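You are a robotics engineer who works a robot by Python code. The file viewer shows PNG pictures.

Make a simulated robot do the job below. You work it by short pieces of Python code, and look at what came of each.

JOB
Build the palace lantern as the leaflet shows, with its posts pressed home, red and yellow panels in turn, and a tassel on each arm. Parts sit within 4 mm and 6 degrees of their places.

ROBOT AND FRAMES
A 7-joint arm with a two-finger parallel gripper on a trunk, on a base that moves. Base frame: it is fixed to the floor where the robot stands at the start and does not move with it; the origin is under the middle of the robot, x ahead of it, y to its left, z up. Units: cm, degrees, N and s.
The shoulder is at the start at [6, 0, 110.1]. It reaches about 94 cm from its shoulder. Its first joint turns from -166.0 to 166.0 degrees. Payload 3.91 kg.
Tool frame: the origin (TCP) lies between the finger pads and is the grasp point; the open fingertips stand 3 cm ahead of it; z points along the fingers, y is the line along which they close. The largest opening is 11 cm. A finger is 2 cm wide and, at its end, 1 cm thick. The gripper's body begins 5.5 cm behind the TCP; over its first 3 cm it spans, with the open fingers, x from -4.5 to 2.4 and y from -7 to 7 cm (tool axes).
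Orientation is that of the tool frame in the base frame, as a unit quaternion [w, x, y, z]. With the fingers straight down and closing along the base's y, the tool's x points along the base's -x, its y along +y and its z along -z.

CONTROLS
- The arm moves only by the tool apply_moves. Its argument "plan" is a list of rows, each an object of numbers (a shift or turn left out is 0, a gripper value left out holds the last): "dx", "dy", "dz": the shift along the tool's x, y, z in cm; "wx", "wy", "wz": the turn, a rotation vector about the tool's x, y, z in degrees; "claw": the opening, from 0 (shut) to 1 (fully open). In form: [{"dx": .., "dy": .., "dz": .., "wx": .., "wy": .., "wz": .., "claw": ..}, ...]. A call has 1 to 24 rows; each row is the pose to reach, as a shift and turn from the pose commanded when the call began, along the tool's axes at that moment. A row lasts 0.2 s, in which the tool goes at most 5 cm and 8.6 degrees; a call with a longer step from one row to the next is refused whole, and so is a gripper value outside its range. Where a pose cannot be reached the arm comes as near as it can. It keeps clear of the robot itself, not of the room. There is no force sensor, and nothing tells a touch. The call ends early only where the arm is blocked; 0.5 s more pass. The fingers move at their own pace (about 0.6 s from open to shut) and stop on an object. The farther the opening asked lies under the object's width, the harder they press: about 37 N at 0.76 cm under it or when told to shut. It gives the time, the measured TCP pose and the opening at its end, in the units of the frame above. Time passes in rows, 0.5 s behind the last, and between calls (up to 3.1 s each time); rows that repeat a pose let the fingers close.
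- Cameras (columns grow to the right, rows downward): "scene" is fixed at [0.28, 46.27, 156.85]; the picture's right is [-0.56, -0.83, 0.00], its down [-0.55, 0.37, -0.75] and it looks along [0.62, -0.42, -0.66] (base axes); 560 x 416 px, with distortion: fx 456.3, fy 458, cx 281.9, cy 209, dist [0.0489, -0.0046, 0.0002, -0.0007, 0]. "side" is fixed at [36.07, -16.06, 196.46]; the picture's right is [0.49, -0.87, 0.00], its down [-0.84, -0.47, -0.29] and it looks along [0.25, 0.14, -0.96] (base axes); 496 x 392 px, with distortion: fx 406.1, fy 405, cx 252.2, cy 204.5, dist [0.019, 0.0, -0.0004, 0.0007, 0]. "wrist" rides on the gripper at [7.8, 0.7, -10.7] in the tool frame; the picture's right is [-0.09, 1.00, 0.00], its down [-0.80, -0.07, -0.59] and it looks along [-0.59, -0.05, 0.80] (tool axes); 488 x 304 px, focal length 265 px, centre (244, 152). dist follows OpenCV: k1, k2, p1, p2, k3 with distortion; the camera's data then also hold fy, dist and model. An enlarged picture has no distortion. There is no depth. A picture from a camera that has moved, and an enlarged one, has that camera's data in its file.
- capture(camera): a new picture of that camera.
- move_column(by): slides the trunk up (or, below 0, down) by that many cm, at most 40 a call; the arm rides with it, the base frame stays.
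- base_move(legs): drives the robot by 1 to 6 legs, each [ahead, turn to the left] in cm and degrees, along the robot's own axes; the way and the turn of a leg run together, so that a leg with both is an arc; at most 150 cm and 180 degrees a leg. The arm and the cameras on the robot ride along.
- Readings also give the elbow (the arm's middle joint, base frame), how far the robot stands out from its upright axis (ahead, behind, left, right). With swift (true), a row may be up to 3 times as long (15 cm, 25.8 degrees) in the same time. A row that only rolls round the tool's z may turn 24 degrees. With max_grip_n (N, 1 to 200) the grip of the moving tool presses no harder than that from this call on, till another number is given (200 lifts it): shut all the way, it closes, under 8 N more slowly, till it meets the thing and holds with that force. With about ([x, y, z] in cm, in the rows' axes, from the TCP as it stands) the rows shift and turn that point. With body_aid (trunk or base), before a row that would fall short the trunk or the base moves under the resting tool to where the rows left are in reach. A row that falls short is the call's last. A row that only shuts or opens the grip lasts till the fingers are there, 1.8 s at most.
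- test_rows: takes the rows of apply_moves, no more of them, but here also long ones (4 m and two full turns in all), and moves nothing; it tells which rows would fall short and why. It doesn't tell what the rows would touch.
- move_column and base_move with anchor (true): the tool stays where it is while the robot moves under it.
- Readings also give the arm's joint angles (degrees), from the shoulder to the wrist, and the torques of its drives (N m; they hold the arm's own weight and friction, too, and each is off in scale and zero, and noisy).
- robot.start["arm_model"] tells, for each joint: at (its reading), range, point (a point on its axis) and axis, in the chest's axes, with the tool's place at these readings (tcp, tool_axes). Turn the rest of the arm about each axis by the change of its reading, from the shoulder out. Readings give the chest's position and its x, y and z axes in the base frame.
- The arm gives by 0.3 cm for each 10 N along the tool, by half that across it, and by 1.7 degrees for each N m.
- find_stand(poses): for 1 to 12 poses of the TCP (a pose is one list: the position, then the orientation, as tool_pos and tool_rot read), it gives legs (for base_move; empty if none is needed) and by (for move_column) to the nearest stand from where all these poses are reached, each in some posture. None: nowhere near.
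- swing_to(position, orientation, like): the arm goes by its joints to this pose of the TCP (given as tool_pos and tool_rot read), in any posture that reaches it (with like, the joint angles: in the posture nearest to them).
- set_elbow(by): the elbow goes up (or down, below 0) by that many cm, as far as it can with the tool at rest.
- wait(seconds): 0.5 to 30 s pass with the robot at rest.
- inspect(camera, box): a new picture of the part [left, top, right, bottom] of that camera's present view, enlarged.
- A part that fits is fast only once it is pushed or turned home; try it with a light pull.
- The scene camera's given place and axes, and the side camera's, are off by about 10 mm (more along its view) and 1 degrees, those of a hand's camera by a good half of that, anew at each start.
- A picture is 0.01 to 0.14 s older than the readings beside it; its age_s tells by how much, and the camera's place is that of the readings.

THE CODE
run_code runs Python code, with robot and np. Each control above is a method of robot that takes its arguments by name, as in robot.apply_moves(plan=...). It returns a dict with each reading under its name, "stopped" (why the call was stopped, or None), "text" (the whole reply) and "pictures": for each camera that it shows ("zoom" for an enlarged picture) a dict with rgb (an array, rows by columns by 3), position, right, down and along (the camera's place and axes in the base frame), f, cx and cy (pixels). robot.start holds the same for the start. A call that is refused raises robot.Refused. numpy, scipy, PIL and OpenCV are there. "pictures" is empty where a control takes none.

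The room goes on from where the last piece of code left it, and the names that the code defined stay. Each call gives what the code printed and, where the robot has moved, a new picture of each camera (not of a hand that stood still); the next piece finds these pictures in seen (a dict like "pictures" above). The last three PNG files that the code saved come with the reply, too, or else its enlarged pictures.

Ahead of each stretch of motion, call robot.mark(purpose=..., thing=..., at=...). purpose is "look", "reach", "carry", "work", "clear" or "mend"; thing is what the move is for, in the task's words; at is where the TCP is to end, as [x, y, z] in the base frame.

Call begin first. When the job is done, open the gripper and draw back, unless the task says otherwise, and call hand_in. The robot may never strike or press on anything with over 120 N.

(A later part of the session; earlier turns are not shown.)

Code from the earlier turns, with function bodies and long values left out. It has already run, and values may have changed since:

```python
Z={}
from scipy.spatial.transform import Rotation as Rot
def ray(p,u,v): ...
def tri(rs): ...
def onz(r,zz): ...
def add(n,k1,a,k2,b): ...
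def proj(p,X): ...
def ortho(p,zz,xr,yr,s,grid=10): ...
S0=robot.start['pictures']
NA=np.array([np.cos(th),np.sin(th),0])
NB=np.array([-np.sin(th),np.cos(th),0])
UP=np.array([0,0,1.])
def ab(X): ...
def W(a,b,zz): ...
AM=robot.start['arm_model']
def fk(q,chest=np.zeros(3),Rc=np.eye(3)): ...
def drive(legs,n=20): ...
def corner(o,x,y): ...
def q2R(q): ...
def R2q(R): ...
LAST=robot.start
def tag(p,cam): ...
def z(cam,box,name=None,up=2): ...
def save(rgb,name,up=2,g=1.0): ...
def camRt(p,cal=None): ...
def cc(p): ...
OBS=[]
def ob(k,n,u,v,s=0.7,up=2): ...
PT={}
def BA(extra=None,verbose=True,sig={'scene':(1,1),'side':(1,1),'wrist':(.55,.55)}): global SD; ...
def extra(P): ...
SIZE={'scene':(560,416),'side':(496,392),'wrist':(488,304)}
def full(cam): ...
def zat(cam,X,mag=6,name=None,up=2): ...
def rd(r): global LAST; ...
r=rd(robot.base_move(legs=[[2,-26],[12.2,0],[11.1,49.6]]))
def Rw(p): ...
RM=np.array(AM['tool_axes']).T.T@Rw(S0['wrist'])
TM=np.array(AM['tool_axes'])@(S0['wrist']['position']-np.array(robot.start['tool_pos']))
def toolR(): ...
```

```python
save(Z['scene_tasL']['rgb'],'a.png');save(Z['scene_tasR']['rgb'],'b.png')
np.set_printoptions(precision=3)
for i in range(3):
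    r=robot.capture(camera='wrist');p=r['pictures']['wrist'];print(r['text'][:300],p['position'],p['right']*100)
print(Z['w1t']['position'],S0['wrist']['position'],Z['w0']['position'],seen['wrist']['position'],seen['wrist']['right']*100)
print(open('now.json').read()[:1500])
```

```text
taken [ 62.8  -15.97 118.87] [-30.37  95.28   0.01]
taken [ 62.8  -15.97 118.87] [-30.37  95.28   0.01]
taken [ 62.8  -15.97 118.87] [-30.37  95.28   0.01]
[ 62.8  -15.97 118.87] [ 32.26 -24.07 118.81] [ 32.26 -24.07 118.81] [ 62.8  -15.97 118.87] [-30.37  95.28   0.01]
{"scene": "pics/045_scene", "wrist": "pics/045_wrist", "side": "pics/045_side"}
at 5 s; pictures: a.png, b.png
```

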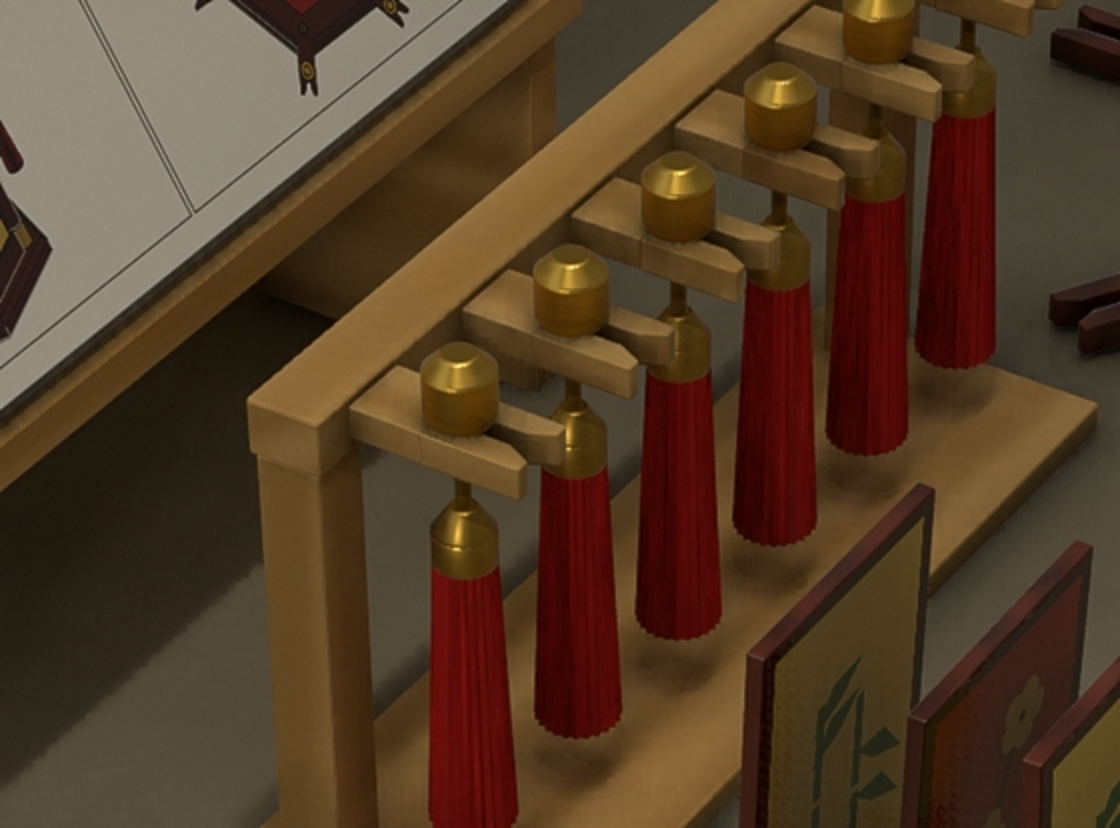

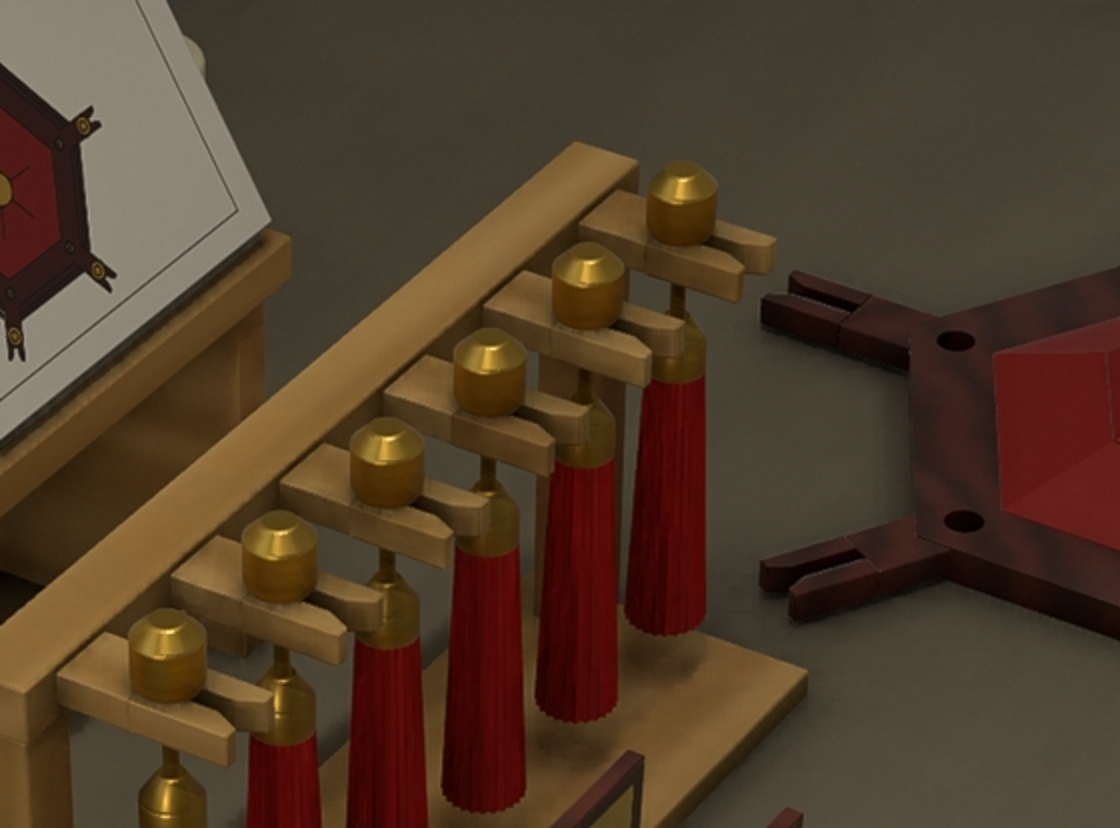

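```python
TM=np.array([7.8,0.7,-10.71])
TOOL=[None,None]
def upd():
    R,t=toolR();TOOL[0]=t;TOOL[1]=R
def tag(p,cam):
    p['cam']=cam;p['tp']=TOOL[0].copy();p['tR']=TOOL[1].copy();p['open']=LAST['opening'];p['t']=LAST['time_s'];return p
def full(cam):
    p=dict(S0[cam]);p['cam']=cam
    if cam=='wrist':
        R=TOOL[1]@RM;p.update(position=TOOL[0]+TOOL[1]@TM,right=R[:,0],down=R[:,1],along=R[:,2])
    return p
upd()
for k in('w1t','w1r','w1p','s1g'): tag(Z[k],Z[k]['cam'])
def obs(k,d,s=0.7):
    for n,uv in d.items(): ob(k,n,*uv,s)
obs('w1t',dict(T5=(66,433),T4=(221,418),T3=(387,408),T2=(553,395),T1=(720,383),T0=(893,370),rkR=(107,95),rkL=(860,25)))
obs('scene_tasL',dict(T0=(459,353),T1=(571,254),T2=(678,161),T3=(780,72),pan1L=(756,657),pan1R=(927,487),pan2L=(916,718),pan2R=(1084,544)))
obs('scene_tasR',dict(T4=(588,252),T5=(682,170),rkR=(807,672),R0=(956,340),R4=(964,520)))
obs('side_tasL',dict(T0=(365,305),T1=(549,322),T2=(733,340),T3=(917,357),rkL=(243,626)))
obs('side_tasR',dict(T4=(585,327),T5=(772,344),rkR=(713,670)))
obs('w1r',dict(R2=(57,44),R3=(393,183),R4=(509,451),R0=(350,578),R5=(74,484)))
obs('si_roof',dict(R5=(698,294)))
obs('w1p',dict(pan1R=(347,411),pan1L=(817,366),pan2R=(390,141),pan2L=(908,87)),1.5)
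obs('si_pan',dict(pan1R=(629,78),pan2L=(412,167),pan2R=(618,186)),1)
obs('s1g',{'t:s4':(491,448),'t:s3':(533,413),'t:s2':(631,333),'t:s1':(671,301)},1.5)
BA(extra)
def show(pre=''):
    for n in PT:
        if n.startswith(pre): print(n,PT[n] if n.startswith('t:') else ab(PT[n]),SD.get(n))
show()
```

```text
scene [-0.452 -0.242 -0.652 -0.244 -0.192  0.526] +- [0.233 0.38  0.306 0.105 0.173 0.116]
side [0.366 0.227 0.156 0.105 0.192 0.118] +- [0.292 0.361 0.435 0.137 0.159 0.161]
wrist [ 0.386 -0.137  0.042 -0.032  0.247 -0.099] +- [0.027 0.333 0.4   0.118 0.175 0.133]
rms 0.4121282057190378 [('w1t', 'T4', [2.8, 1.2])]
P0 [53.309  9.915 98.398] [0.141 0.102 0.448]
P1 [49.091  9.942 98.395] [0.142 0.097 0.448]
P2 [44.879  9.943 98.393] [0.143 0.093 0.448]
P3 [53.312 14.12  98.4  ] [0.136 0.104 0.448]
P4 [49.116 14.125 98.396] [0.136 0.099 0.448]
P5 [44.908 14.163 98.397] [0.136 0.096 0.448]
R0 [ 72.313 -70.718  80.713] [0.323 0.21  0.462]
R1 [ 59.332 -77.818  80.709] [0.346 0.193 0.462]
R2 [ 55.227 -70.32   80.712] [0.327 0.17  0.462]
R3 [ 59.646 -63.027  80.707] [0.306 0.165 0.461]
R4 [ 68.171 -63.211  80.714] [0.305 0.186 0.461]
S0 [89.779  3.234 84.285] [0.152 0.197 0.456]
S1 [82.359 -0.989 84.289] [0.155 0.178 0.455]
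S2 [74.97  3.31 84.28] [0.148 0.157 0.455]
S3 [75.008 11.815 84.28 ] [0.138 0.157 0.455]
S4 [82.422 16.06  84.282] [0.136 0.177 0.456]
S5 [89.818 11.756 84.283] [0.143 0.197 0.456]
S6 [82.404  7.509 83.432] [0.146 0.178 0.457]
corner [ 37.936 -43.576  85.661] [0.272 0.096 0.455]
leafLR [ 81.101 -51.325  91.337] [0.284 0.206 0.461]
leafUL [ 96.327  -9.172 117.338] [0.232 0.208 0.467]
leafUR [ 96.09  -51.232 117.47 ] [0.324 0.232 0.476]
pan1L [ 59.473 -24.508  96.825] [0.207 0.117 0.445]
pan5L [ 46.866 -24.473  96.755] [0.222 0.094 0.451]
pan6L [ 42.417 -24.454  96.759] [0.224 0.082 0.45 ]
pan6R [ 42.44  -30.653  96.75 ] [0.237 0.095 0.453]
roll1 [ 30.156 -46.265  89.57 ] [0.323 0.144 0.517]
roll2 [ 19.606 -44.987  89.975] [0.314 0.228 0.539]
t:s1 [ 2.332 -4.585 -6.291] [0.271 0.034 0.442]
t:s2 [ 2.33  -2.523 -6.293] [0.272 0.024 0.442]
t:s3 [ 2.331  2.519 -6.291] [0.271 0.024 0.442]
t:s4 [ 2.332  4.589 -6.29 ] [0.27  0.033 0.442]
R5 [ 67.893 -78.022  80.711] [0.356 0.218 0.486]
T0 [ 71.51  -32.647  94.408] [0.223 0.154 0.449]
T1 [ 71.519 -36.89   94.392] [0.233 0.156 0.449]
T2 [ 71.493 -41.087  94.387] [0.244 0.159 0.45 ]
T3 [ 71.488 -45.296  94.381] [0.256 0.163 0.452]
T4 [ 71.455 -49.523  94.356] [0.269 0.168 0.453]
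T5 [ 71.456 -53.706  94.38 ] [0.279 0.17  0.454]
pan1R [ 59.472 -30.72   96.811] [0.222 0.12  0.446]
pan2L [ 56.093 -24.492  96.823] [0.208 0.11  0.444]
pan2R [ 56.074 -30.696  96.805] [0.223 0.111 0.445]
rkL [ 68.647 -30.703  80.351] [0.228 0.171 0.515]
rkR [ 68.572 -55.721  80.403] [0.284 0.182 0.46 ]
at 5 s; pictures: none, as the robot has not moved
```

```python
obs('s1g',{'t:fa':(540,596),'t:fb':(610,615)},1.5)
obs('w0f',{'t:fa':(298,285),'t:fb':(277,230)},1.0)
extra0=extra
def extra(P):
    r=extra0(P)
    r+=list((P('t:fa')-[-1,-5.515,3])/.1)+list((P('t:fb')-[1,-5.515,3])/.1)
    zs=np.array([P('T%d'%i)[2] for i in range(6)]);r+=list((zs-zs.mean())/0.02)
    r+=[(P('t:s1')[0]-2.4)/0.1]
    return r
BA(extra);show('t:');show('S');show('R');show('rk')
def pz(k,u,v,zz,up=2): return ab(onz(ray(cc(Z[k]),u/up,v/up),zz))
def T2(*o): 
    x,e=tri([ray(cc(Z[k]),u/2,v/2) for k,u,v in o]);return ab(x),np.round(e,3)
print('rack bottom corner', [pz('scene_tasR',807,692,zz) for zz in (79.6,79.8,80)])
ZT=79.9
print('candle foot',pz('si_candle',431,503,ZT))
for zz in (86,86.5,87,87.5): print('candle top',pz('si_candle',529,338,zz))
print('dia',np.linalg.norm(pz('si_candle',438,330,86.6)-pz('si_candle',621,346,86.6)))
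for zz in (88,88.5,89,89.5): print('flame',pz('si_candle',570,266,zz))
zr=PT['S6'][2]
print('ring',np.linalg.norm(pz('si_base',413,350,zr)-pz('si_base',548,350,zr)),np.linalg.norm(pz('si_base',399,350,zr)-pz('si_base',563,350,zr)))
zs=PT['S0'][2]
print('sock',np.linalg.norm(pz('sc_base',576,580,zs)-pz('sc_base',622,580,zs)),np.linalg.norm(pz('sc_base',552,580,zs)-pz('sc_base',646,580,zs)))
print('stand corner',T2(('side_tasR',1645-992,34),('scene_tasR',290,238)),'bar',T2(('side_tasR',1839-992,217),('scene_tasR',576,142)))
```

```text
scene [-0.446 -0.238 -0.698 -0.218 -0.195  0.52 ] +- [0.219 0.17  0.123 0.082 0.123 0.064]
side [0.348 0.23  0.1   0.115 0.203 0.106] +- [0.228 0.249 0.156 0.13  0.127 0.096]
wrist [ 0.388 -0.114 -0.013 -0.062  0.238 -0.108] +- [0.025 0.079 0.106 0.112 0.118 0.091]
rms 0.41981632081358444 [('w1t', 'T4', [3.1, 1.4])]
t:s1 [ 2.341 -4.586 -6.35 ] [0.068 0.033 0.105]
t:s2 [ 2.339 -2.523 -6.352] [0.069 0.023 0.105]
t:s3 [ 2.34   2.522 -6.35 ] [0.069 0.023 0.105]
t:s4 [ 2.341  4.592 -6.349] [0.069 0.031 0.105]
t:fa [-0.97  -5.557  3.015] [0.074 0.069 0.086]
t:fb [ 1.026 -5.574  2.988] [0.073 0.068 0.086]
S0 [89.781  3.236 84.336] [0.113 0.085 0.151]
S1 [82.36  -0.989 84.339] [0.104 0.076 0.15 ]
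S2 [74.969  3.31  84.33 ] [0.098 0.072 0.15 ]
S3 [75.005 11.816 84.33 ] [0.103 0.077 0.151]
S4 [82.418 16.062 84.331] [0.112 0.085 0.152]
S5 [89.816 11.759 84.333] [0.117 0.089 0.152]
S6 [82.402  7.51  83.482] [0.11  0.081 0.156]
R0 [ 72.316 -70.718  80.796] [0.145 0.11  0.13 ]
R1 [ 59.337 -77.819  80.792] [0.144 0.119 0.13 ]
R2 [ 55.231 -70.318  80.794] [0.125 0.105 0.129]
R3 [ 59.648 -63.025  80.789] [0.118 0.091 0.128]
R4 [ 68.173 -63.209  80.796] [0.127 0.094 0.128]
R5 [ 67.897 -78.021  80.793] [0.167 0.137 0.188]
rkL [ 68.652 -30.707  80.409] [0.118 0.094 0.279]
rkR [ 68.575 -55.722  80.48 ] [0.119 0.09  0.134]
rack bottom corner [array([ 68.714, -56.103,  79.6  ]), array([ 68.587, -55.849,  79.8  ]), array([ 68.459, -55.595,  80.   ])]
candle foot [ 93.034 -62.999  79.9  ]
candle top [ 93.365 -63.137  86.   ]
candle top [ 93.062 -62.985  86.5  ]
candle top [ 92.758 -62.832  87.   ]
candle top [ 92.455 -62.68   87.5  ]
dia 3.5723648004566004
flame [ 93.805 -63.315  88.   ]
flame [ 93.494 -63.159  88.5  ]
flame [ 93.183 -63.003  89.   ]
flame [ 92.873 -62.847  89.5  ]
ring 4.017184896446926 4.880139416001022
sock 1.048079919548142 2.1417285595471114
stand corner (array([ 80.735, -51.535,  90.93 ]), array([0.012, 0.012])) bar (array([ 75.415, -55.715,  93.029]), array([0.009, 0.009]))
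at 5 s; pictures: none, as the robot has not moved
```

```python
ZT=80.0
def tray(k,u,v):
    o,d=ray(cc(Z[k]),u/2,v/2);return Z[k]['tR'].T@(o-Z[k]['tp']),Z[k]['tR'].T@d
def onax(r,i,val): o,d=r;return o+d*(val-o[i])/d[i]
print('finger outline',[onax(tray('w0',*uv),0,0.9).round(2) for uv in[(668,241),(715,238),(745,252),(800,336),(853,341),(900,395),(975,490)]])
print('cam',tri([tray('sc_grip',920,382),tray('s1g',813,275)]),tri([tray('sc_grip',1058,325),tray('s1g',925,192)]),tri([tray('sc_grip',881,297),tray('s1g',755,198)]))
from scipy.spatial.transform import Slerp
from scipy.spatial import cKDTree
TAB=np.c_[NA,NB,UP]
def ori(yaw=0,tilt=0,az=None):
    # yaw: heading (table frame) of tool -x ; tilt: fingers lean forward toward az
    az=yaw if az is None else az
    R=Rot.from_euler('z',yaw,degrees=True).as_matrix()@np.diag([-1.,1,-1])
    ax=np.array([np.sin(np.radians(az)),-np.cos(np.radians(az)),0])
    return TAB@Rot.from_rotvec(ax*np.radians(tilt)).as_matrix()@R
CMD=[None,None];CLAW=[1.0]
def sync(): CMD[0]=TOOL[0].copy();CMD[1]=TOOL[1].copy()
def path(wps,start=None,acc=1.6,wmax=8.0,vend=0.25):
    # wps: dicts p,R,v(cm/row),r(blend),c(claw)
    p0,R0=start or CMD
    P=[np.array(p0)];Rs=[R0];Cs=[CLAW[0]];V=[];B=[0]
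    for w in wps:
        P.append(np.array(w.get('p',P[-1]),float));Rs.append(w.get('R',Rs[-1]));Cs.append(w.get('c',Cs[-1]));V.append(w.get('v',4.6));B.append(w.get('r',3))
    n=len(wps);L=[]
    rv=[Rot.from_matrix(Rs[i].T@Rs[i+1]).as_rotvec() for i in range(n)]
    for i in range(n): L.append(max(np.linalg.norm(P[i+1]-P[i]),np.degrees(np.linalg.norm(rv[i]))*.25,1e-3))
    S=np.r_[0,np.cumsum(L)];ss=np.linspace(0,S[-1],1500)
    rad=[0]+[min(B[i],L[i-1]*.5,L[i]*.5) for i in range(1,n)]+[0]
    def ramp(x,r): return np.maximum(x,0) if r<=0 else np.where(x<-r,0,np.where(x>r,x,(x+r)**2/(4*r)))
    F=[(ramp(ss-S[i],rad[i])-ramp(ss-S[i+1],rad[i+1]))/L[i] for i in range(n)]
    pos=P[0]+sum(np.outer(F[i],P[i+1]-P[i]) for i in range(n));cl=Cs[0]+sum(F[i]*(Cs[i+1]-Cs[i]) for i in range(n))
    rot=Rot.from_matrix(R0)
    for i in range(n): rot=rot*Rot.from_rotvec(np.outer(F[i],rv[i]))
    dp=np.linalg.norm(np.diff(pos,axis=0),axis=1);dr=(rot[:-1].inv()*rot[1:]).as_rotvec();ds=ss[1]
    dth=np.degrees(np.linalg.norm(dr,axis=1))
    seg=np.clip(np.searchsorted(S,ss[:-1],'right')-1,0,n-1)
    vm=np.minimum(np.array(V)[seg]*ds/np.maximum(dp,1e-9),wmax*ds/np.maximum(dth,1e-9));vm=np.minimum(vm,6)
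    vm[0]=min(vm[0],vend);vm[-1]=min(vm[-1],vend)
    for i in range(1,len(vm)): vm[i]=min(vm[i],np.sqrt(vm[i-1]**2+2*acc*ds))
    for i in range(len(vm)-2,-1,-1): vm[i]=min(vm[i],np.sqrt(vm[i+1]**2+2*acc*ds))
    T=np.r_[0,np.cumsum(ds/vm)];N=max(1,int(np.ceil(T[-1])))
    ii=np.clip(np.searchsorted(T,np.arange(1,N+1)*T[-1]/N),0,len(ss)-1);ii[-1]=len(ss)-1
    return [(pos[i],rot[int(i)].as_matrix(),float(np.clip(cl[i],0,1))) for i in ii]
def rows(ps,start=None):
    p0,R0=start or CMD;out=[]
    for p,R,c in ps:
        d=R0.T@(p-p0);w=np.degrees(Rot.from_matrix(R0.T@R).as_rotvec())
        out.append(dict(dx=float(d[0]),dy=float(d[1]),dz=float(d[2]),wx=float(w[0]),wy=float(w[1]),wz=float(w[2]),claw=c))
    return out
def run(ps,**kw):
    k=int(np.ceil(len(ps)/24));m=int(np.ceil(len(ps)/k))
    for i in range(0,len(ps),m):
        part=ps[i:i+m];r=robot.apply_moves(plan=rows(part),**kw)
        CMD[0],CMD[1],CLAW[0]=part[-1][0].copy(),part[-1][1].copy(),part[-1][2]
        rd(r);upd()
        print('  cam-tcp',ab(TOOL[0]),'err',ab(TOOL[0]-CMD[0]),'rot err',TAB.T@np.degrees(Rot.from_matrix(TOOL[1]@CMD[1].T).as_rotvec()),'tq',r['joint torques'])
        if r['stopped']: print(r['text']);raise RuntimeError('stopped')
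    return r
def test(ps): print(len(ps),'rows:',robot.test_rows(plan=rows(ps[::int(np.ceil(len(ps)/23))]+ps[-1:]))['text'])
# clearance model
def box(a,b,c,s=0.5):
    g=[np.linspace(l,h,max(2,int((h-l)/s)+1)) for l,h in(a,b,c)]
    return np.stack(np.meshgrid(*g),-1).reshape(-1,3)
def cyl(a,b,z0,z1,r):
    t=np.linspace(0,2*np.pi,16,endpoint=False);return np.array([[a+q*np.cos(u),b+q*np.sin(u),zz] for zz in np.linspace(z0,z1,max(2,int((z1-z0)/.4))) for u in t for q in(r,r/2)])
OB={}
OB['leaflet']=np.array([[81.1+15.2*t,b,91.3+26.1*t] for t in np.linspace(0,1,60) for b in np.linspace(-51.4,-9.1,80)])
OB['stand']=box((80.6,98),(-51.6,-8.9),(80,91),1)
OB['rack']=np.r_[box((73.8,75.4),(-55.7,-30.7),(91.5,93)),box((73.8,75.4),(-55.7,-54),(80,93)),box((73.8,75.4),(-32.3,-30.7),(80,93))]
for i in range(6): OB['T%d'%i]=cyl(*ab(PT['T%d'%i])[:2],82,94.45,.8)
for i in range(6): OB['P%d'%i]=cyl(*ab(PT['P%d'%i])[:2],82,98.5,.9)
OB['panels']=box((42,60),(-30.8,-24.4),(80,96.9),1)
OB['roof']=np.r_[cyl(63.8,-70.5,80,81,13.5),cyl(63.8,-70.5,80,87,1.6)]
OB['base']=cyl(82.4,7.5,80,84.35,9.6)
OB['wall']=box((101.5,102),(-80,40),(80,150),2)
def dbox(X,lo,hi): return np.linalg.norm(np.maximum(np.maximum(np.array(lo)-X,X-np.array(hi)),0),axis=1)
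def dseg(X,a,b):
    t=np.clip((X-a)@(b-a)/((b-a)@(b-a)),0,1);return np.linalg.norm(X-a-np.outer(t,b-a),axis=1)
def shoulder(): return np.array(LAST['chest position'])+6*np.array(LAST['chest axes'][0])
def elbow(w,s=None):
    s=shoulder() if s is None else s;d=np.linalg.norm(w-s);u=(w-s)/d
    x=(38.18**2-35.2**2+d*d)/(2*d);n=UP-u*u[2];n/=np.linalg.norm(n)
    return s+u*x+n*np.sqrt(max(38.18**2-x*x,0)),d
def clear(ps,skip=(),held=None,lim=3.0):
    out={};dm=[]
    for j,(p,R,c) in enumerate(ps):
        w=p-20.5*R[:,2];e,d=elbow(w);dm.append(d);h=c*5.515
        for n,X in OB.items():
            if n in skip: continue
            Xw=X@TAB.T;Y=(Xw-p)@R;Ya=Y.copy();Ya[:,1]=abs(Ya[:,1])
            D={'fing':np.minimum(dbox(Ya,(-1,h,0.5),(1,h+1,3)),dbox(Ya,(-1.2,h,-5.5),(1.2,h+1.6,0.5))).min(),
               'body':np.minimum(dbox(Y,(-2.4,-6.1,-10.5),(2.4,6.1,-5.5)),dbox(Y,(-4.5,-3,-11),(0,3,-7))).min(),
               'cam':np.linalg.norm(Y-[8.7,.8,-11.9],axis=1).min()-2.7,
               'flange':dseg(Y,np.array([0,0,-13.]),np.array([0,0,-20.])).min()-4.6,
               'wrist':np.linalg.norm(Xw-w,axis=1).min()-6.5,'fore':dseg(Xw,w,e).min()-5.3}
            if held is not None: D['held']=dseg(Y,held[0],held[1]).min()-held[2]
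            for k,v in D.items():
                if v<lim and v<out.get((n,k),(99,))[0]: out[(n,k)]=(round(float(v),2),j)
    print('reach %.1f..%.1f'%(min(dm),max(dm)),out)
sync()
Rc=ori(-3,44);G=W(93.0,-62.97,84.4);Pc=G-1.2*Rc[:,2]
ps=path([dict(p=W(75,-60,104),R=ori(-3,28),r=8,c=.75),dict(p=Pc-7*Rc[:,2]+UP*1.0,R=Rc,c=.6)])
ps2=ps+path([dict(p=Pc)],start=[ps[-1][0],ps[-1][1]])
clear(ps2);test(ps2)
```

```text
finger outline [array([0.9 , 5.68, 3.19]), array([0.9 , 6.32, 3.17]), array([0.9 , 6.57, 2.69]), array([0.9 , 6.48, 0.45]), array([0.9 , 7.02, 0.25]), array([ 0.9 ,  7.05, -0.9 ]), array([ 0.9 ,  7.03, -2.56])]
cam (array([  8.314,   1.222, -10.637]), [0.0033801453111287683, 0.0033801448002283873]) (array([  9.798,  -1.   , -12.087]), [0.018699667397769442, 0.01869966748425642]) (array([  6.397,   0.508, -11.735]), [0.02807698654825581, 0.028076986761991784])
reach 46.6..71.4 {('rack', 'cam'): (2.76, 12)}
17 rows: every row is in reach
at 5 s; pictures: scene, wrist, side
```

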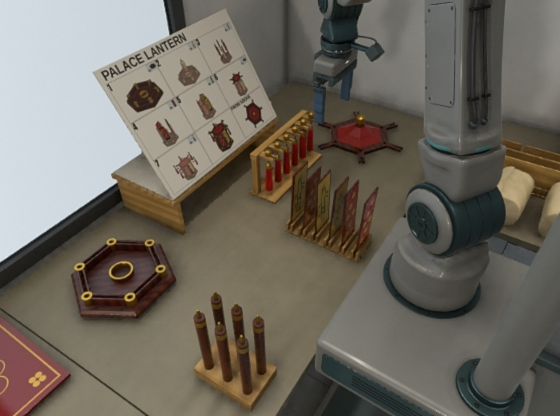

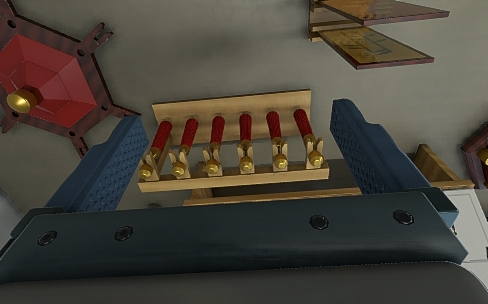

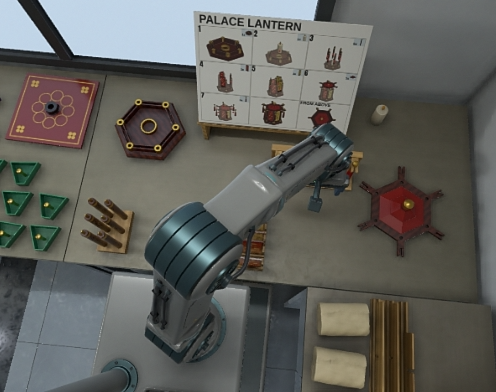

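```python
robot.mark(purpose='reach',thing='candle',at=Pc.tolist())
r=run(ps)
print(ab(r['elbow']),ab(elbow(CMD[0]-20.5*CMD[1][:,2])[0]))
Z['w2c']=zat('wrist',W(93,-63,84),2.2,'a.png')
Z['s2g']=zat('scene',TOOL[0]+TOOL[1]@[2,0,-6],5,'b.png')
```

```text
t 7.8 tcp(ab) [ 87.287 -62.754  91.19 ] open 6.61 q [51.6, 65.7, 17.3, 60.4, 33.6, 26.8, -73.1] chest [ 19.158 -15.147 110.13 ] stopped None
  cam-tcp [ 87.284 -62.764  91.103] err [-0.028 -0.092 -0.195] rot err [-0.036  0.14  -0.338] tq [-0.45, -27.78, 1.6, -8.03, 0.41, -0.23, 0.06]
[ 48.404 -43.147 122.16 ] [ 50.942 -40.358 122.875]
at 8 s; pictures: scene, wrist, side, a.png, b.png
```

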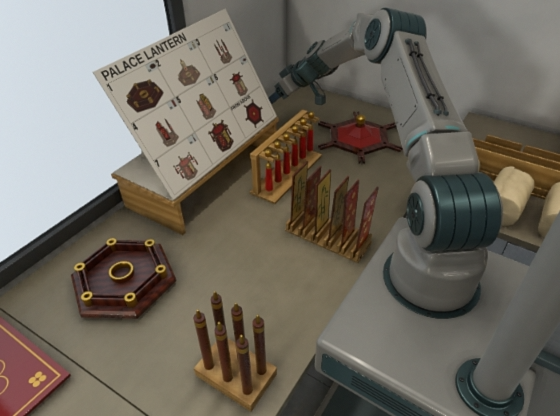

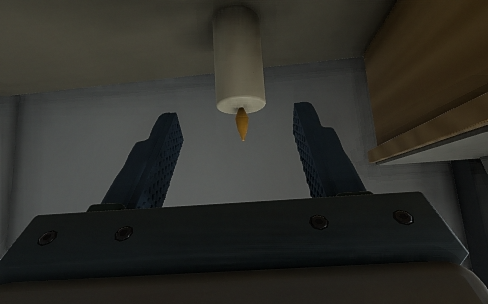

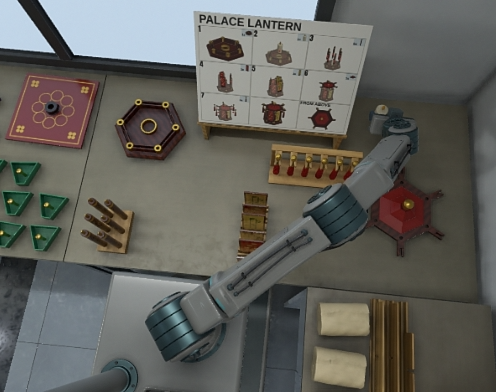

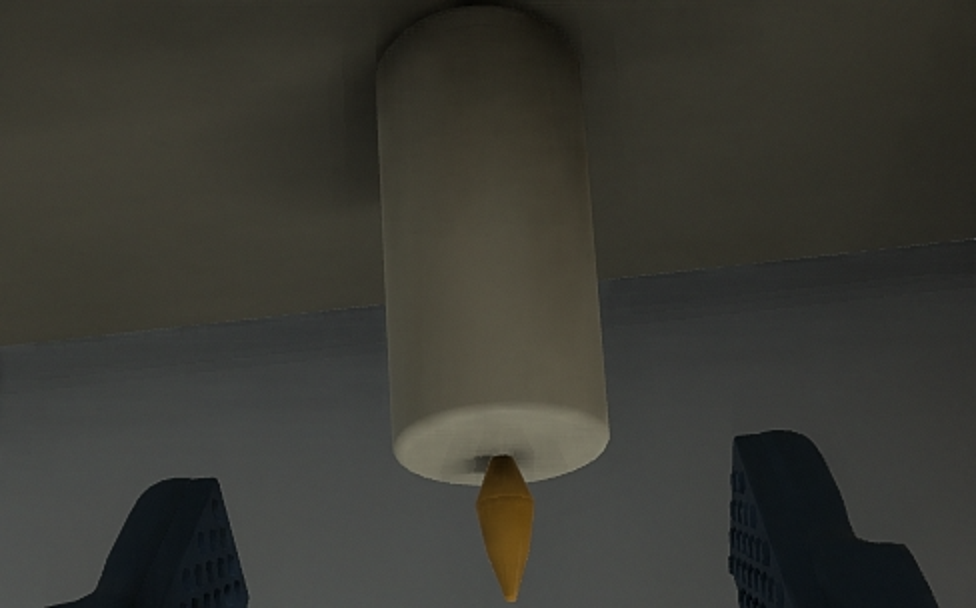

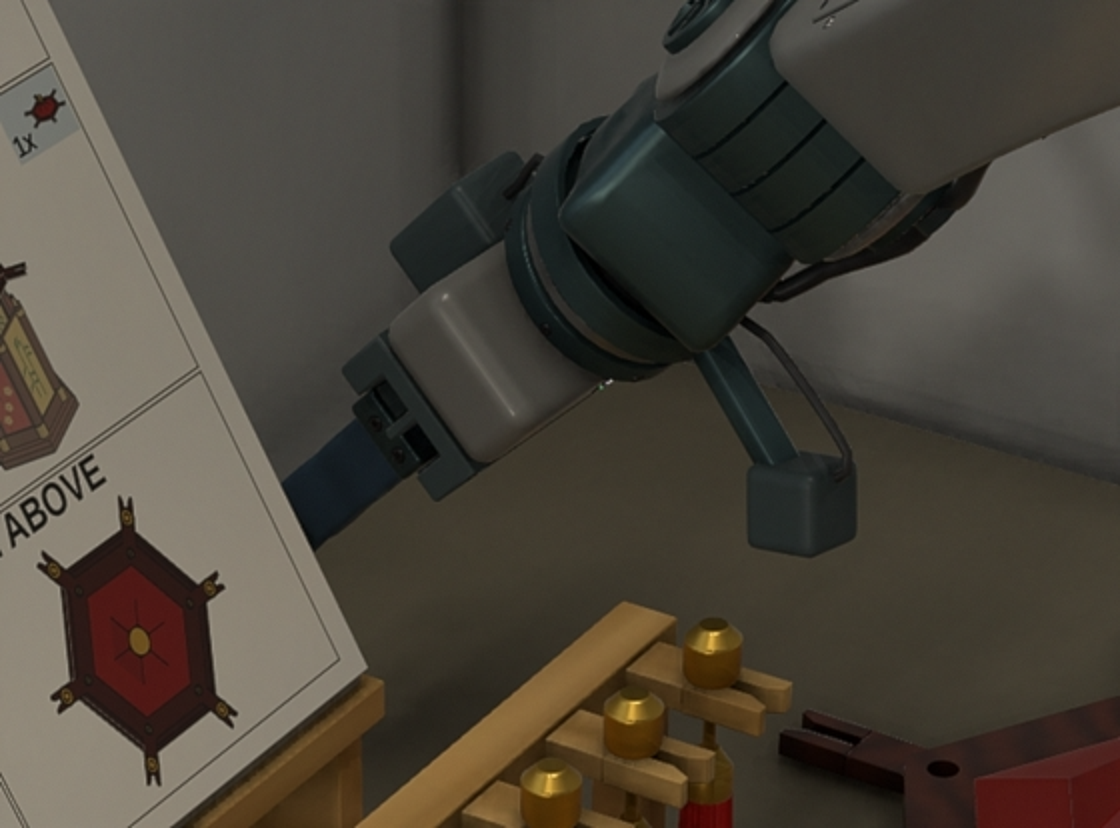

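```python
print(T2(('w2c',511,601),('si_candle',570,266)),T2(('w2c',501,444),('si_candle',529,338)))
obs('w2c',dict(flame=(511,601),ctop=(501,444)),1.2);obs('si_candle',dict(flame=(570,266),ctop=(529,338)),1.2)
extra1=extra
def extra(P): return extra1(P)+list((P('flame')-P('ctop'))[:2]/.02)
BA(extra);show('flame');show('ctop');show('S')
print(pz('w2c',478,5,ZT))
```

```text
(array([ 93.014, -62.921,  89.273]), array([0.003, 0.003])) (array([ 93.021, -62.949,  86.561]), array([0.017, 0.017]))
scene [-0.442 -0.247 -0.695 -0.224 -0.198  0.521] +- [0.197 0.166 0.122 0.078 0.107 0.062]
side [0.377 0.221 0.108 0.11  0.186 0.106] +- [0.176 0.247 0.15  0.129 0.094 0.085]
wrist [ 0.387 -0.113 -0.006 -0.055  0.247 -0.105] +- [0.022 0.077 0.102 0.11  0.085 0.089]
rms 0.41533542518772143 [('w1t', 'T4', [3.1, 1.4])]
flame [ 93.01  -62.924  89.27 ] [0.138 0.054 0.075]
ctop [ 93.01  -62.928  86.567] [0.139 0.054 0.077]
S0 [89.775  3.242 84.341] [0.095 0.079 0.144]
S1 [82.355 -0.983 84.344] [0.089 0.07  0.143]
S2 [74.965  3.315 84.335] [0.084 0.069 0.143]
S3 [75.001 11.821 84.335] [0.087 0.076 0.144]
S4 [82.413 16.067 84.337] [0.094 0.083 0.145]
S5 [89.811 11.764 84.338] [0.097 0.085 0.145]
S6 [82.398  7.515 83.487] [0.093 0.077 0.15 ]
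[ 90.842 -62.636  80.   ]
at 8 s; pictures: none, as the robot has not moved
```

```python
print('floor',T2(('sc_base',644,708),('si_base',262,633)),T2(('sc_base',965,400),('si_base',616,669)))
G=W(93.01,-62.93,84.5);Pc=G-1.2*Rc[:,2]
robot.mark(purpose='reach',thing='candle',at=Pc.tolist())
ps=path([dict(p=Pc+W(0,0.08,0.1),c=.5,v=3)])
ps+= [(ps[-1][0],ps[-1][1],0.0)]
r=run(ps,max_grip_n=20)
Z['w3c']=z('wrist',[134,40,356,178],'a.png')
```

```text
floor (array([73.306, 12.858, 81.971]), array([0.056, 0.056])) (array([73.167,  2.26 , 82.098]), array([0.013, 0.013]))
t 10.8 tcp(ab) [ 91.96  -62.973  85.49 ] open 3.5 q [45.3, 78.9, 13.5, 40.9, 31.7, 31.1, -67.6] chest [ 19.162 -15.138 110.13 ] stopped None
  cam-tcp [ 92.072 -62.975  85.409] err [-0.106 -0.169 -0.054] rot err [-0.122  0.168 -0.077] tq [-0.88, -29.56, 1.14, -8.16, 0.46, -0.26, 0.09]
at 11 s; pictures: scene, wrist, side, a.png
```

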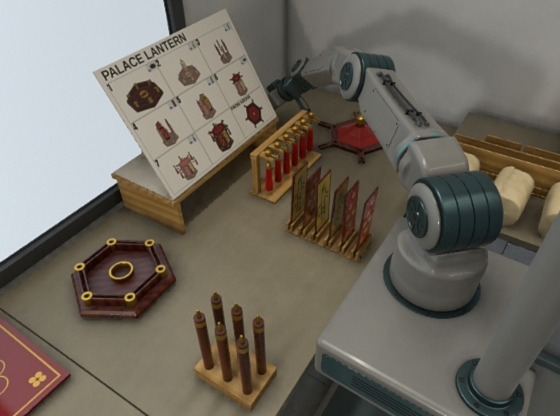

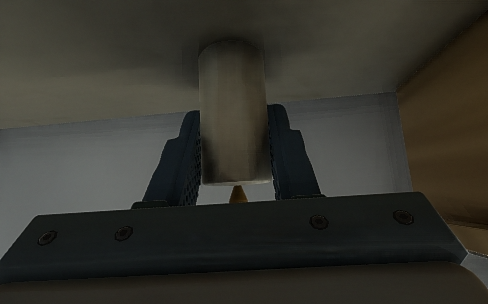

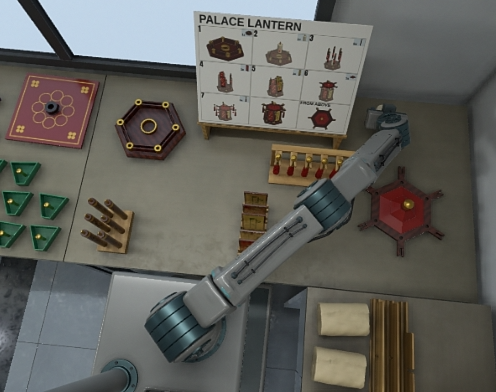

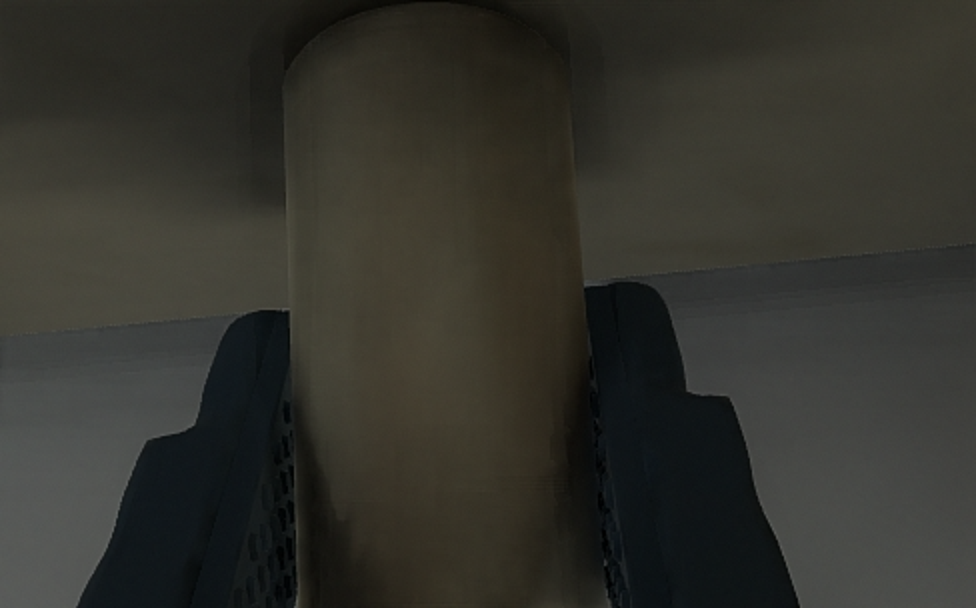

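```python
cb=TOOL[1].T@(W(93.01,-62.93,ZT)-TOOL[0]);cb[1]=0;cu=TOOL[1].T@UP;print(cb,cu)
LC=np.mean([PT['S%d'%i] for i in range(6)],0);print(ab(LC))
Rp=ori(14,44)
def tcp_for(X,R,loc): return np.array(X)-R@loc
Pp=tcp_for([LC[0],LC[1],84.6],Rp,cb)
ps=path([dict(p=CMD[0]+W(-2.5,0,5),r=3),dict(p=W(75,-60,104.5),r=8),dict(p=W(72,-12,104.5),R=ori(6,44),r=10),dict(p=Pp+UP*7,R=Rp,r=4),dict(p=Pp,v=2.5)])
clear(ps,held=(cb+cu*1.8,cb+cu*7,2.2));test(ps)
```

```text
[3.072 0.    4.548] [-0.693 -0.002 -0.721]
[82.387  7.538 84.338]
reach 34.7..70.9 {('rack', 'cam'): (2.71, 2), ('base', 'held'): (2.99, 25)}
26 rows: every row is in reach
at 11 s; pictures: scene, wrist, side
```

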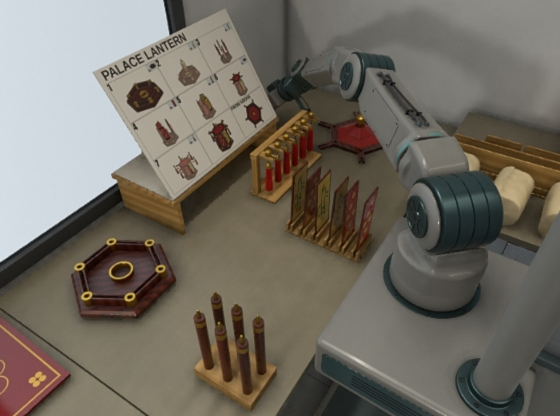

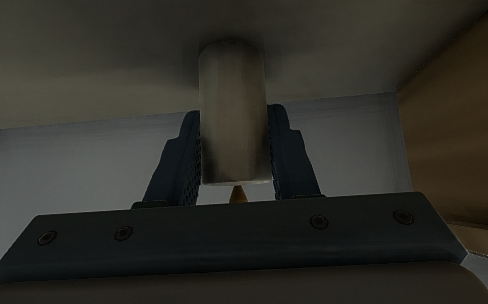

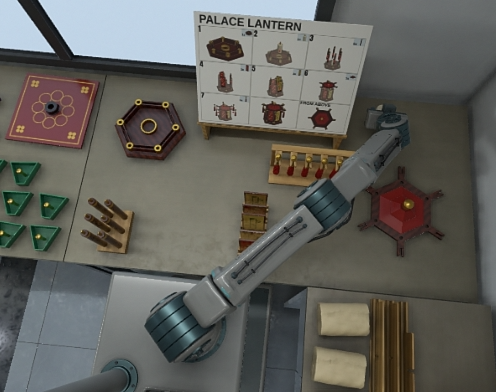

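```python
ps=path([dict(p=CMD[0]+W(-2.5,0,5),r=3,v=4.9),dict(p=W(75,-60,104),r=9,v=4.9),dict(p=W(73,-11,104),R=ori(6,44),r=12,v=4.9),dict(p=Pp+UP*6,R=Rp,r=4,v=4.9),dict(p=Pp,v=3.5)],acc=2.0)
print(len(ps));clear(ps,held=(cb+cu*1.8,cb+cu*7,2.2))
robot.mark(purpose='carry',thing='candle',at=tcp_for([LC[0],LC[1],82.05],Rp,cb).tolist())
r=run(ps)
Z['w4']=z('wrist',[90,0,398,190],'a.png')
Z['s4']=zat('scene',LC+UP*3,4.5,'b.png')
Z['d4']=zat('side',LC+UP*3,5,'c.png')
```

```text
23
reach 35.3..70.8 {('rack', 'cam'): (2.83, 2), ('base', 'held'): (2.99, 22)}
t 15.8 tcp(ab) [81.232  7.038 90.05 ] open 0.0 q [16.3, 61.0, 55.1, 113.1, 48.6, -47.1, -71.7] chest [ 19.167 -15.151 110.06 ] stopped None
  cam-tcp [81.508  7.095 90.112] err [ 0.043 -0.213  0.106] rot err [-0.154 -0.286 -0.552] tq [-0.85, -18.6, 5.86, -4.0, -0.63, -0.11, 0.1]
at 16 s; pictures: scene, wrist, side, a.png, b.png, c.png
```

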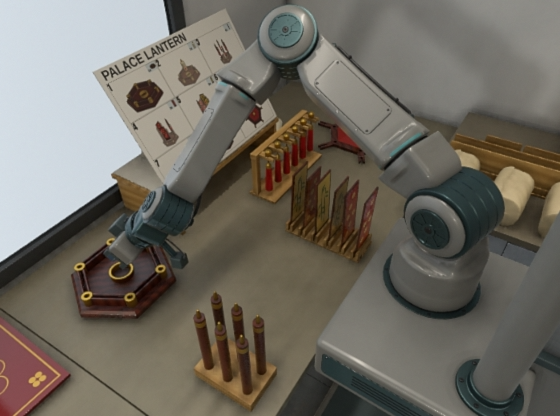

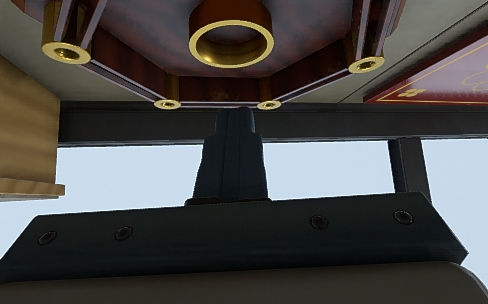

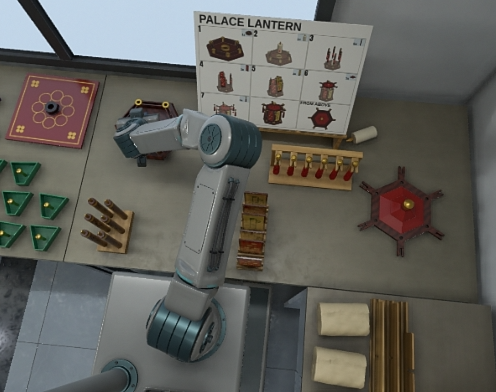

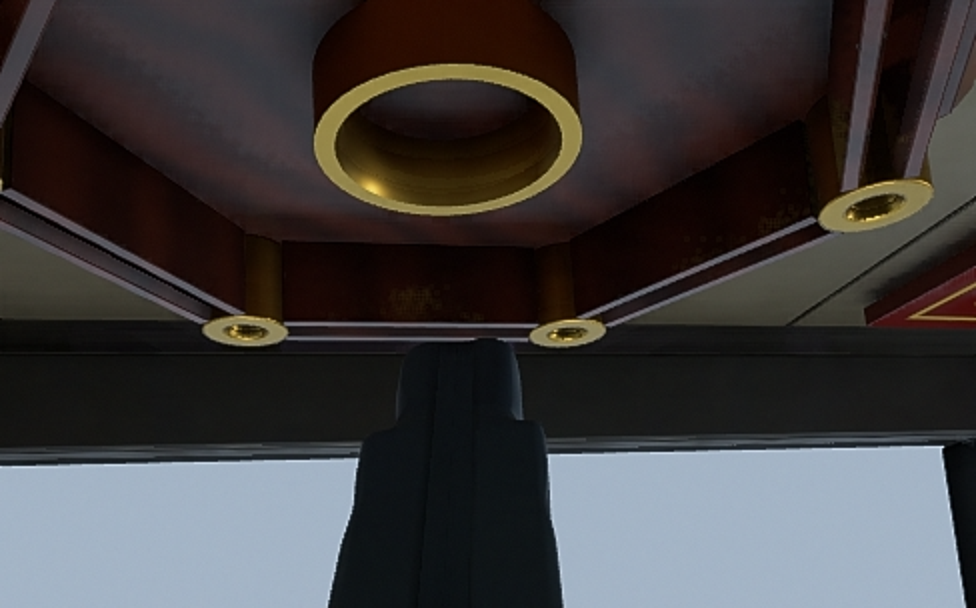

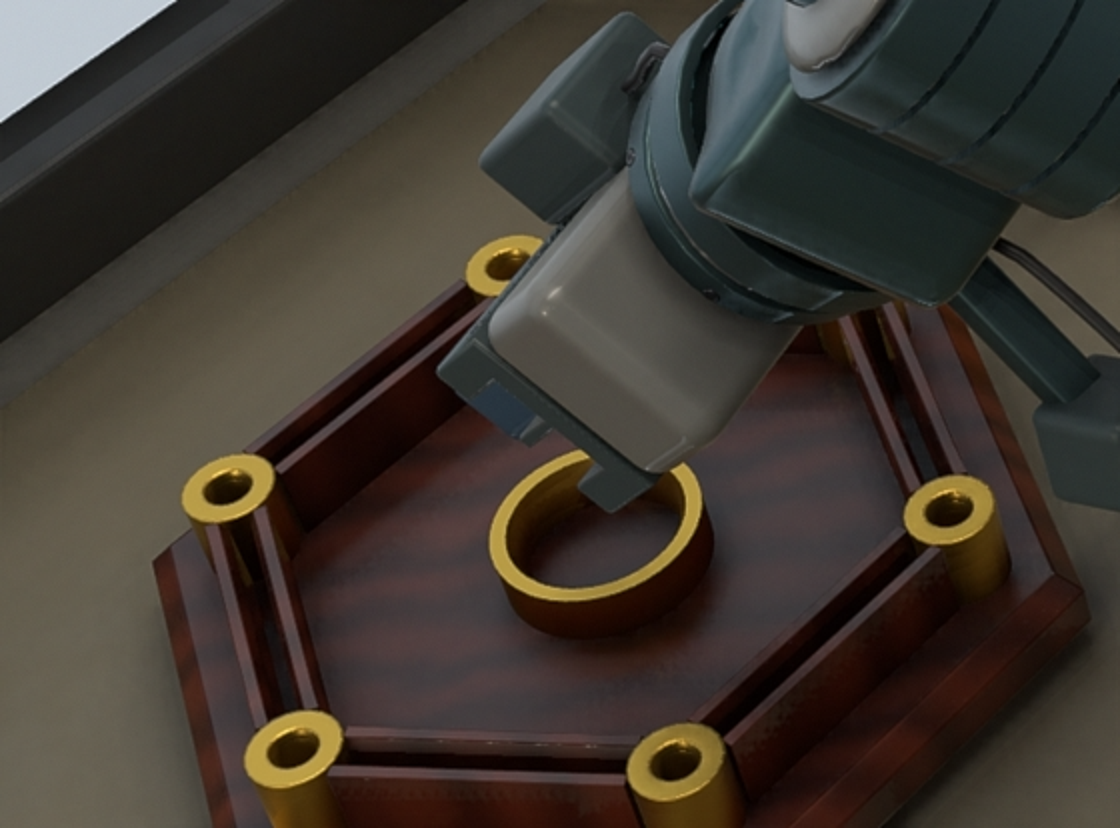

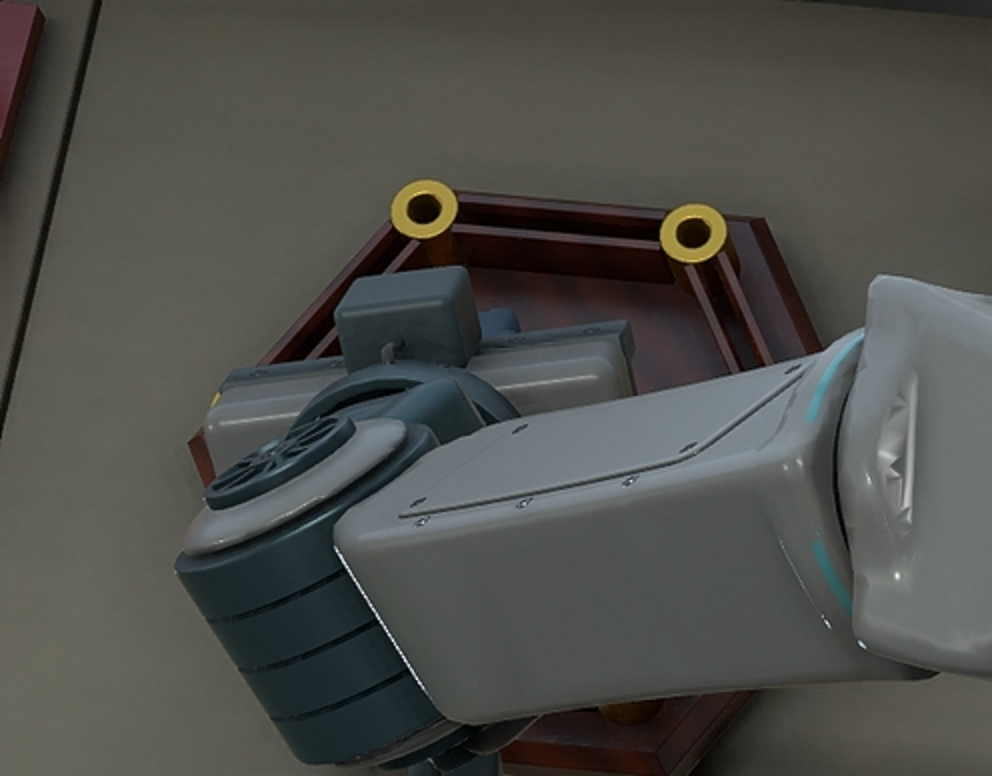

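```python
Z['d4c']=z('side',[322,100,405,165],'a.png')
Z['s4c']=z('scene',[255,85,325,135],'b.png')
a=Z['side_tasR']
p=zat('side',W(71,-48,91),6)
print(p['cx'],a['cx'],p['cy'],a['cy'])
save(np.hstack([a['rgb'],p['rgb']]),'c.png',1.3)
for p_,R_,c_ in ps[:12]: print(ab(p_),ab(p_+R_@cb),c_)
print(r['text'])
```

```text
-229.5 -232.5 414.7 420.7
[ 91.749 -62.806  86.319] [ 92.698 -62.856  80.913] 0.0
[ 90.438 -62.793  88.867] [ 91.387 -62.843  83.46 ] 0.0
[ 87.575 -62.404  92.402] [ 88.523 -62.454  86.996] 0.0
[ 84.041 -61.729  95.661] [ 84.99  -61.778  90.255] 0.0
[ 80.501 -60.99   98.924] [ 81.449 -61.039  93.518] 0.0
[ 77.279 -58.99  101.843] [ 78.228 -59.035  96.437] 0.0
[ 75.27  -55.258 103.569] [ 76.219 -55.293  98.163] 0.0
[ 74.611 -50.481 104.   ] [ 75.561 -50.502  98.594] 0.0
[ 74.413 -45.63  104.   ] [ 75.363 -45.636  98.594] 0.0
[ 74.213 -40.712 104.   ] [ 75.162 -40.703  98.594] 0.0
[ 74.015 -35.861 104.   ] [ 74.964 -35.837  98.594] 0.0
[ 73.817 -31.011 104.   ] [ 74.765 -30.972  98.594] 0.0
time_s: 15.8
tool_pos: [71.62, 38.97, 90.05]
tool_rot: [0.357, -0.296, 0.878, 0.119]
opening: 0.0
joint angles: [16.3, 61.0, 55.1, 113.1, 48.6, -47.1, -71.7]
joint torques: [-0.85, -18.6, 5.86, -4.0, -0.63, -0.11, 0.1]
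elbow: [62.83, 3.28, 126.66]
joints allow a turn about the tool's z of: [290.0, -300.0]
trunk travel left (down, up): [-54.6, 6.4]
robot x, y, heading: [23.6, -6.09, 22.5]
stands out: [64.6, 25.2, 28.2, 25.8]
chest position: [23.63, -6.21, 110.06]
chest axes: [[0.9231, 0.3845, 0.0], [-0.3845, 0.9231, -0.0001], [0.0, 0.0001, 1.0]]
at 16 s; pictures: a.png, b.png, c.png
```

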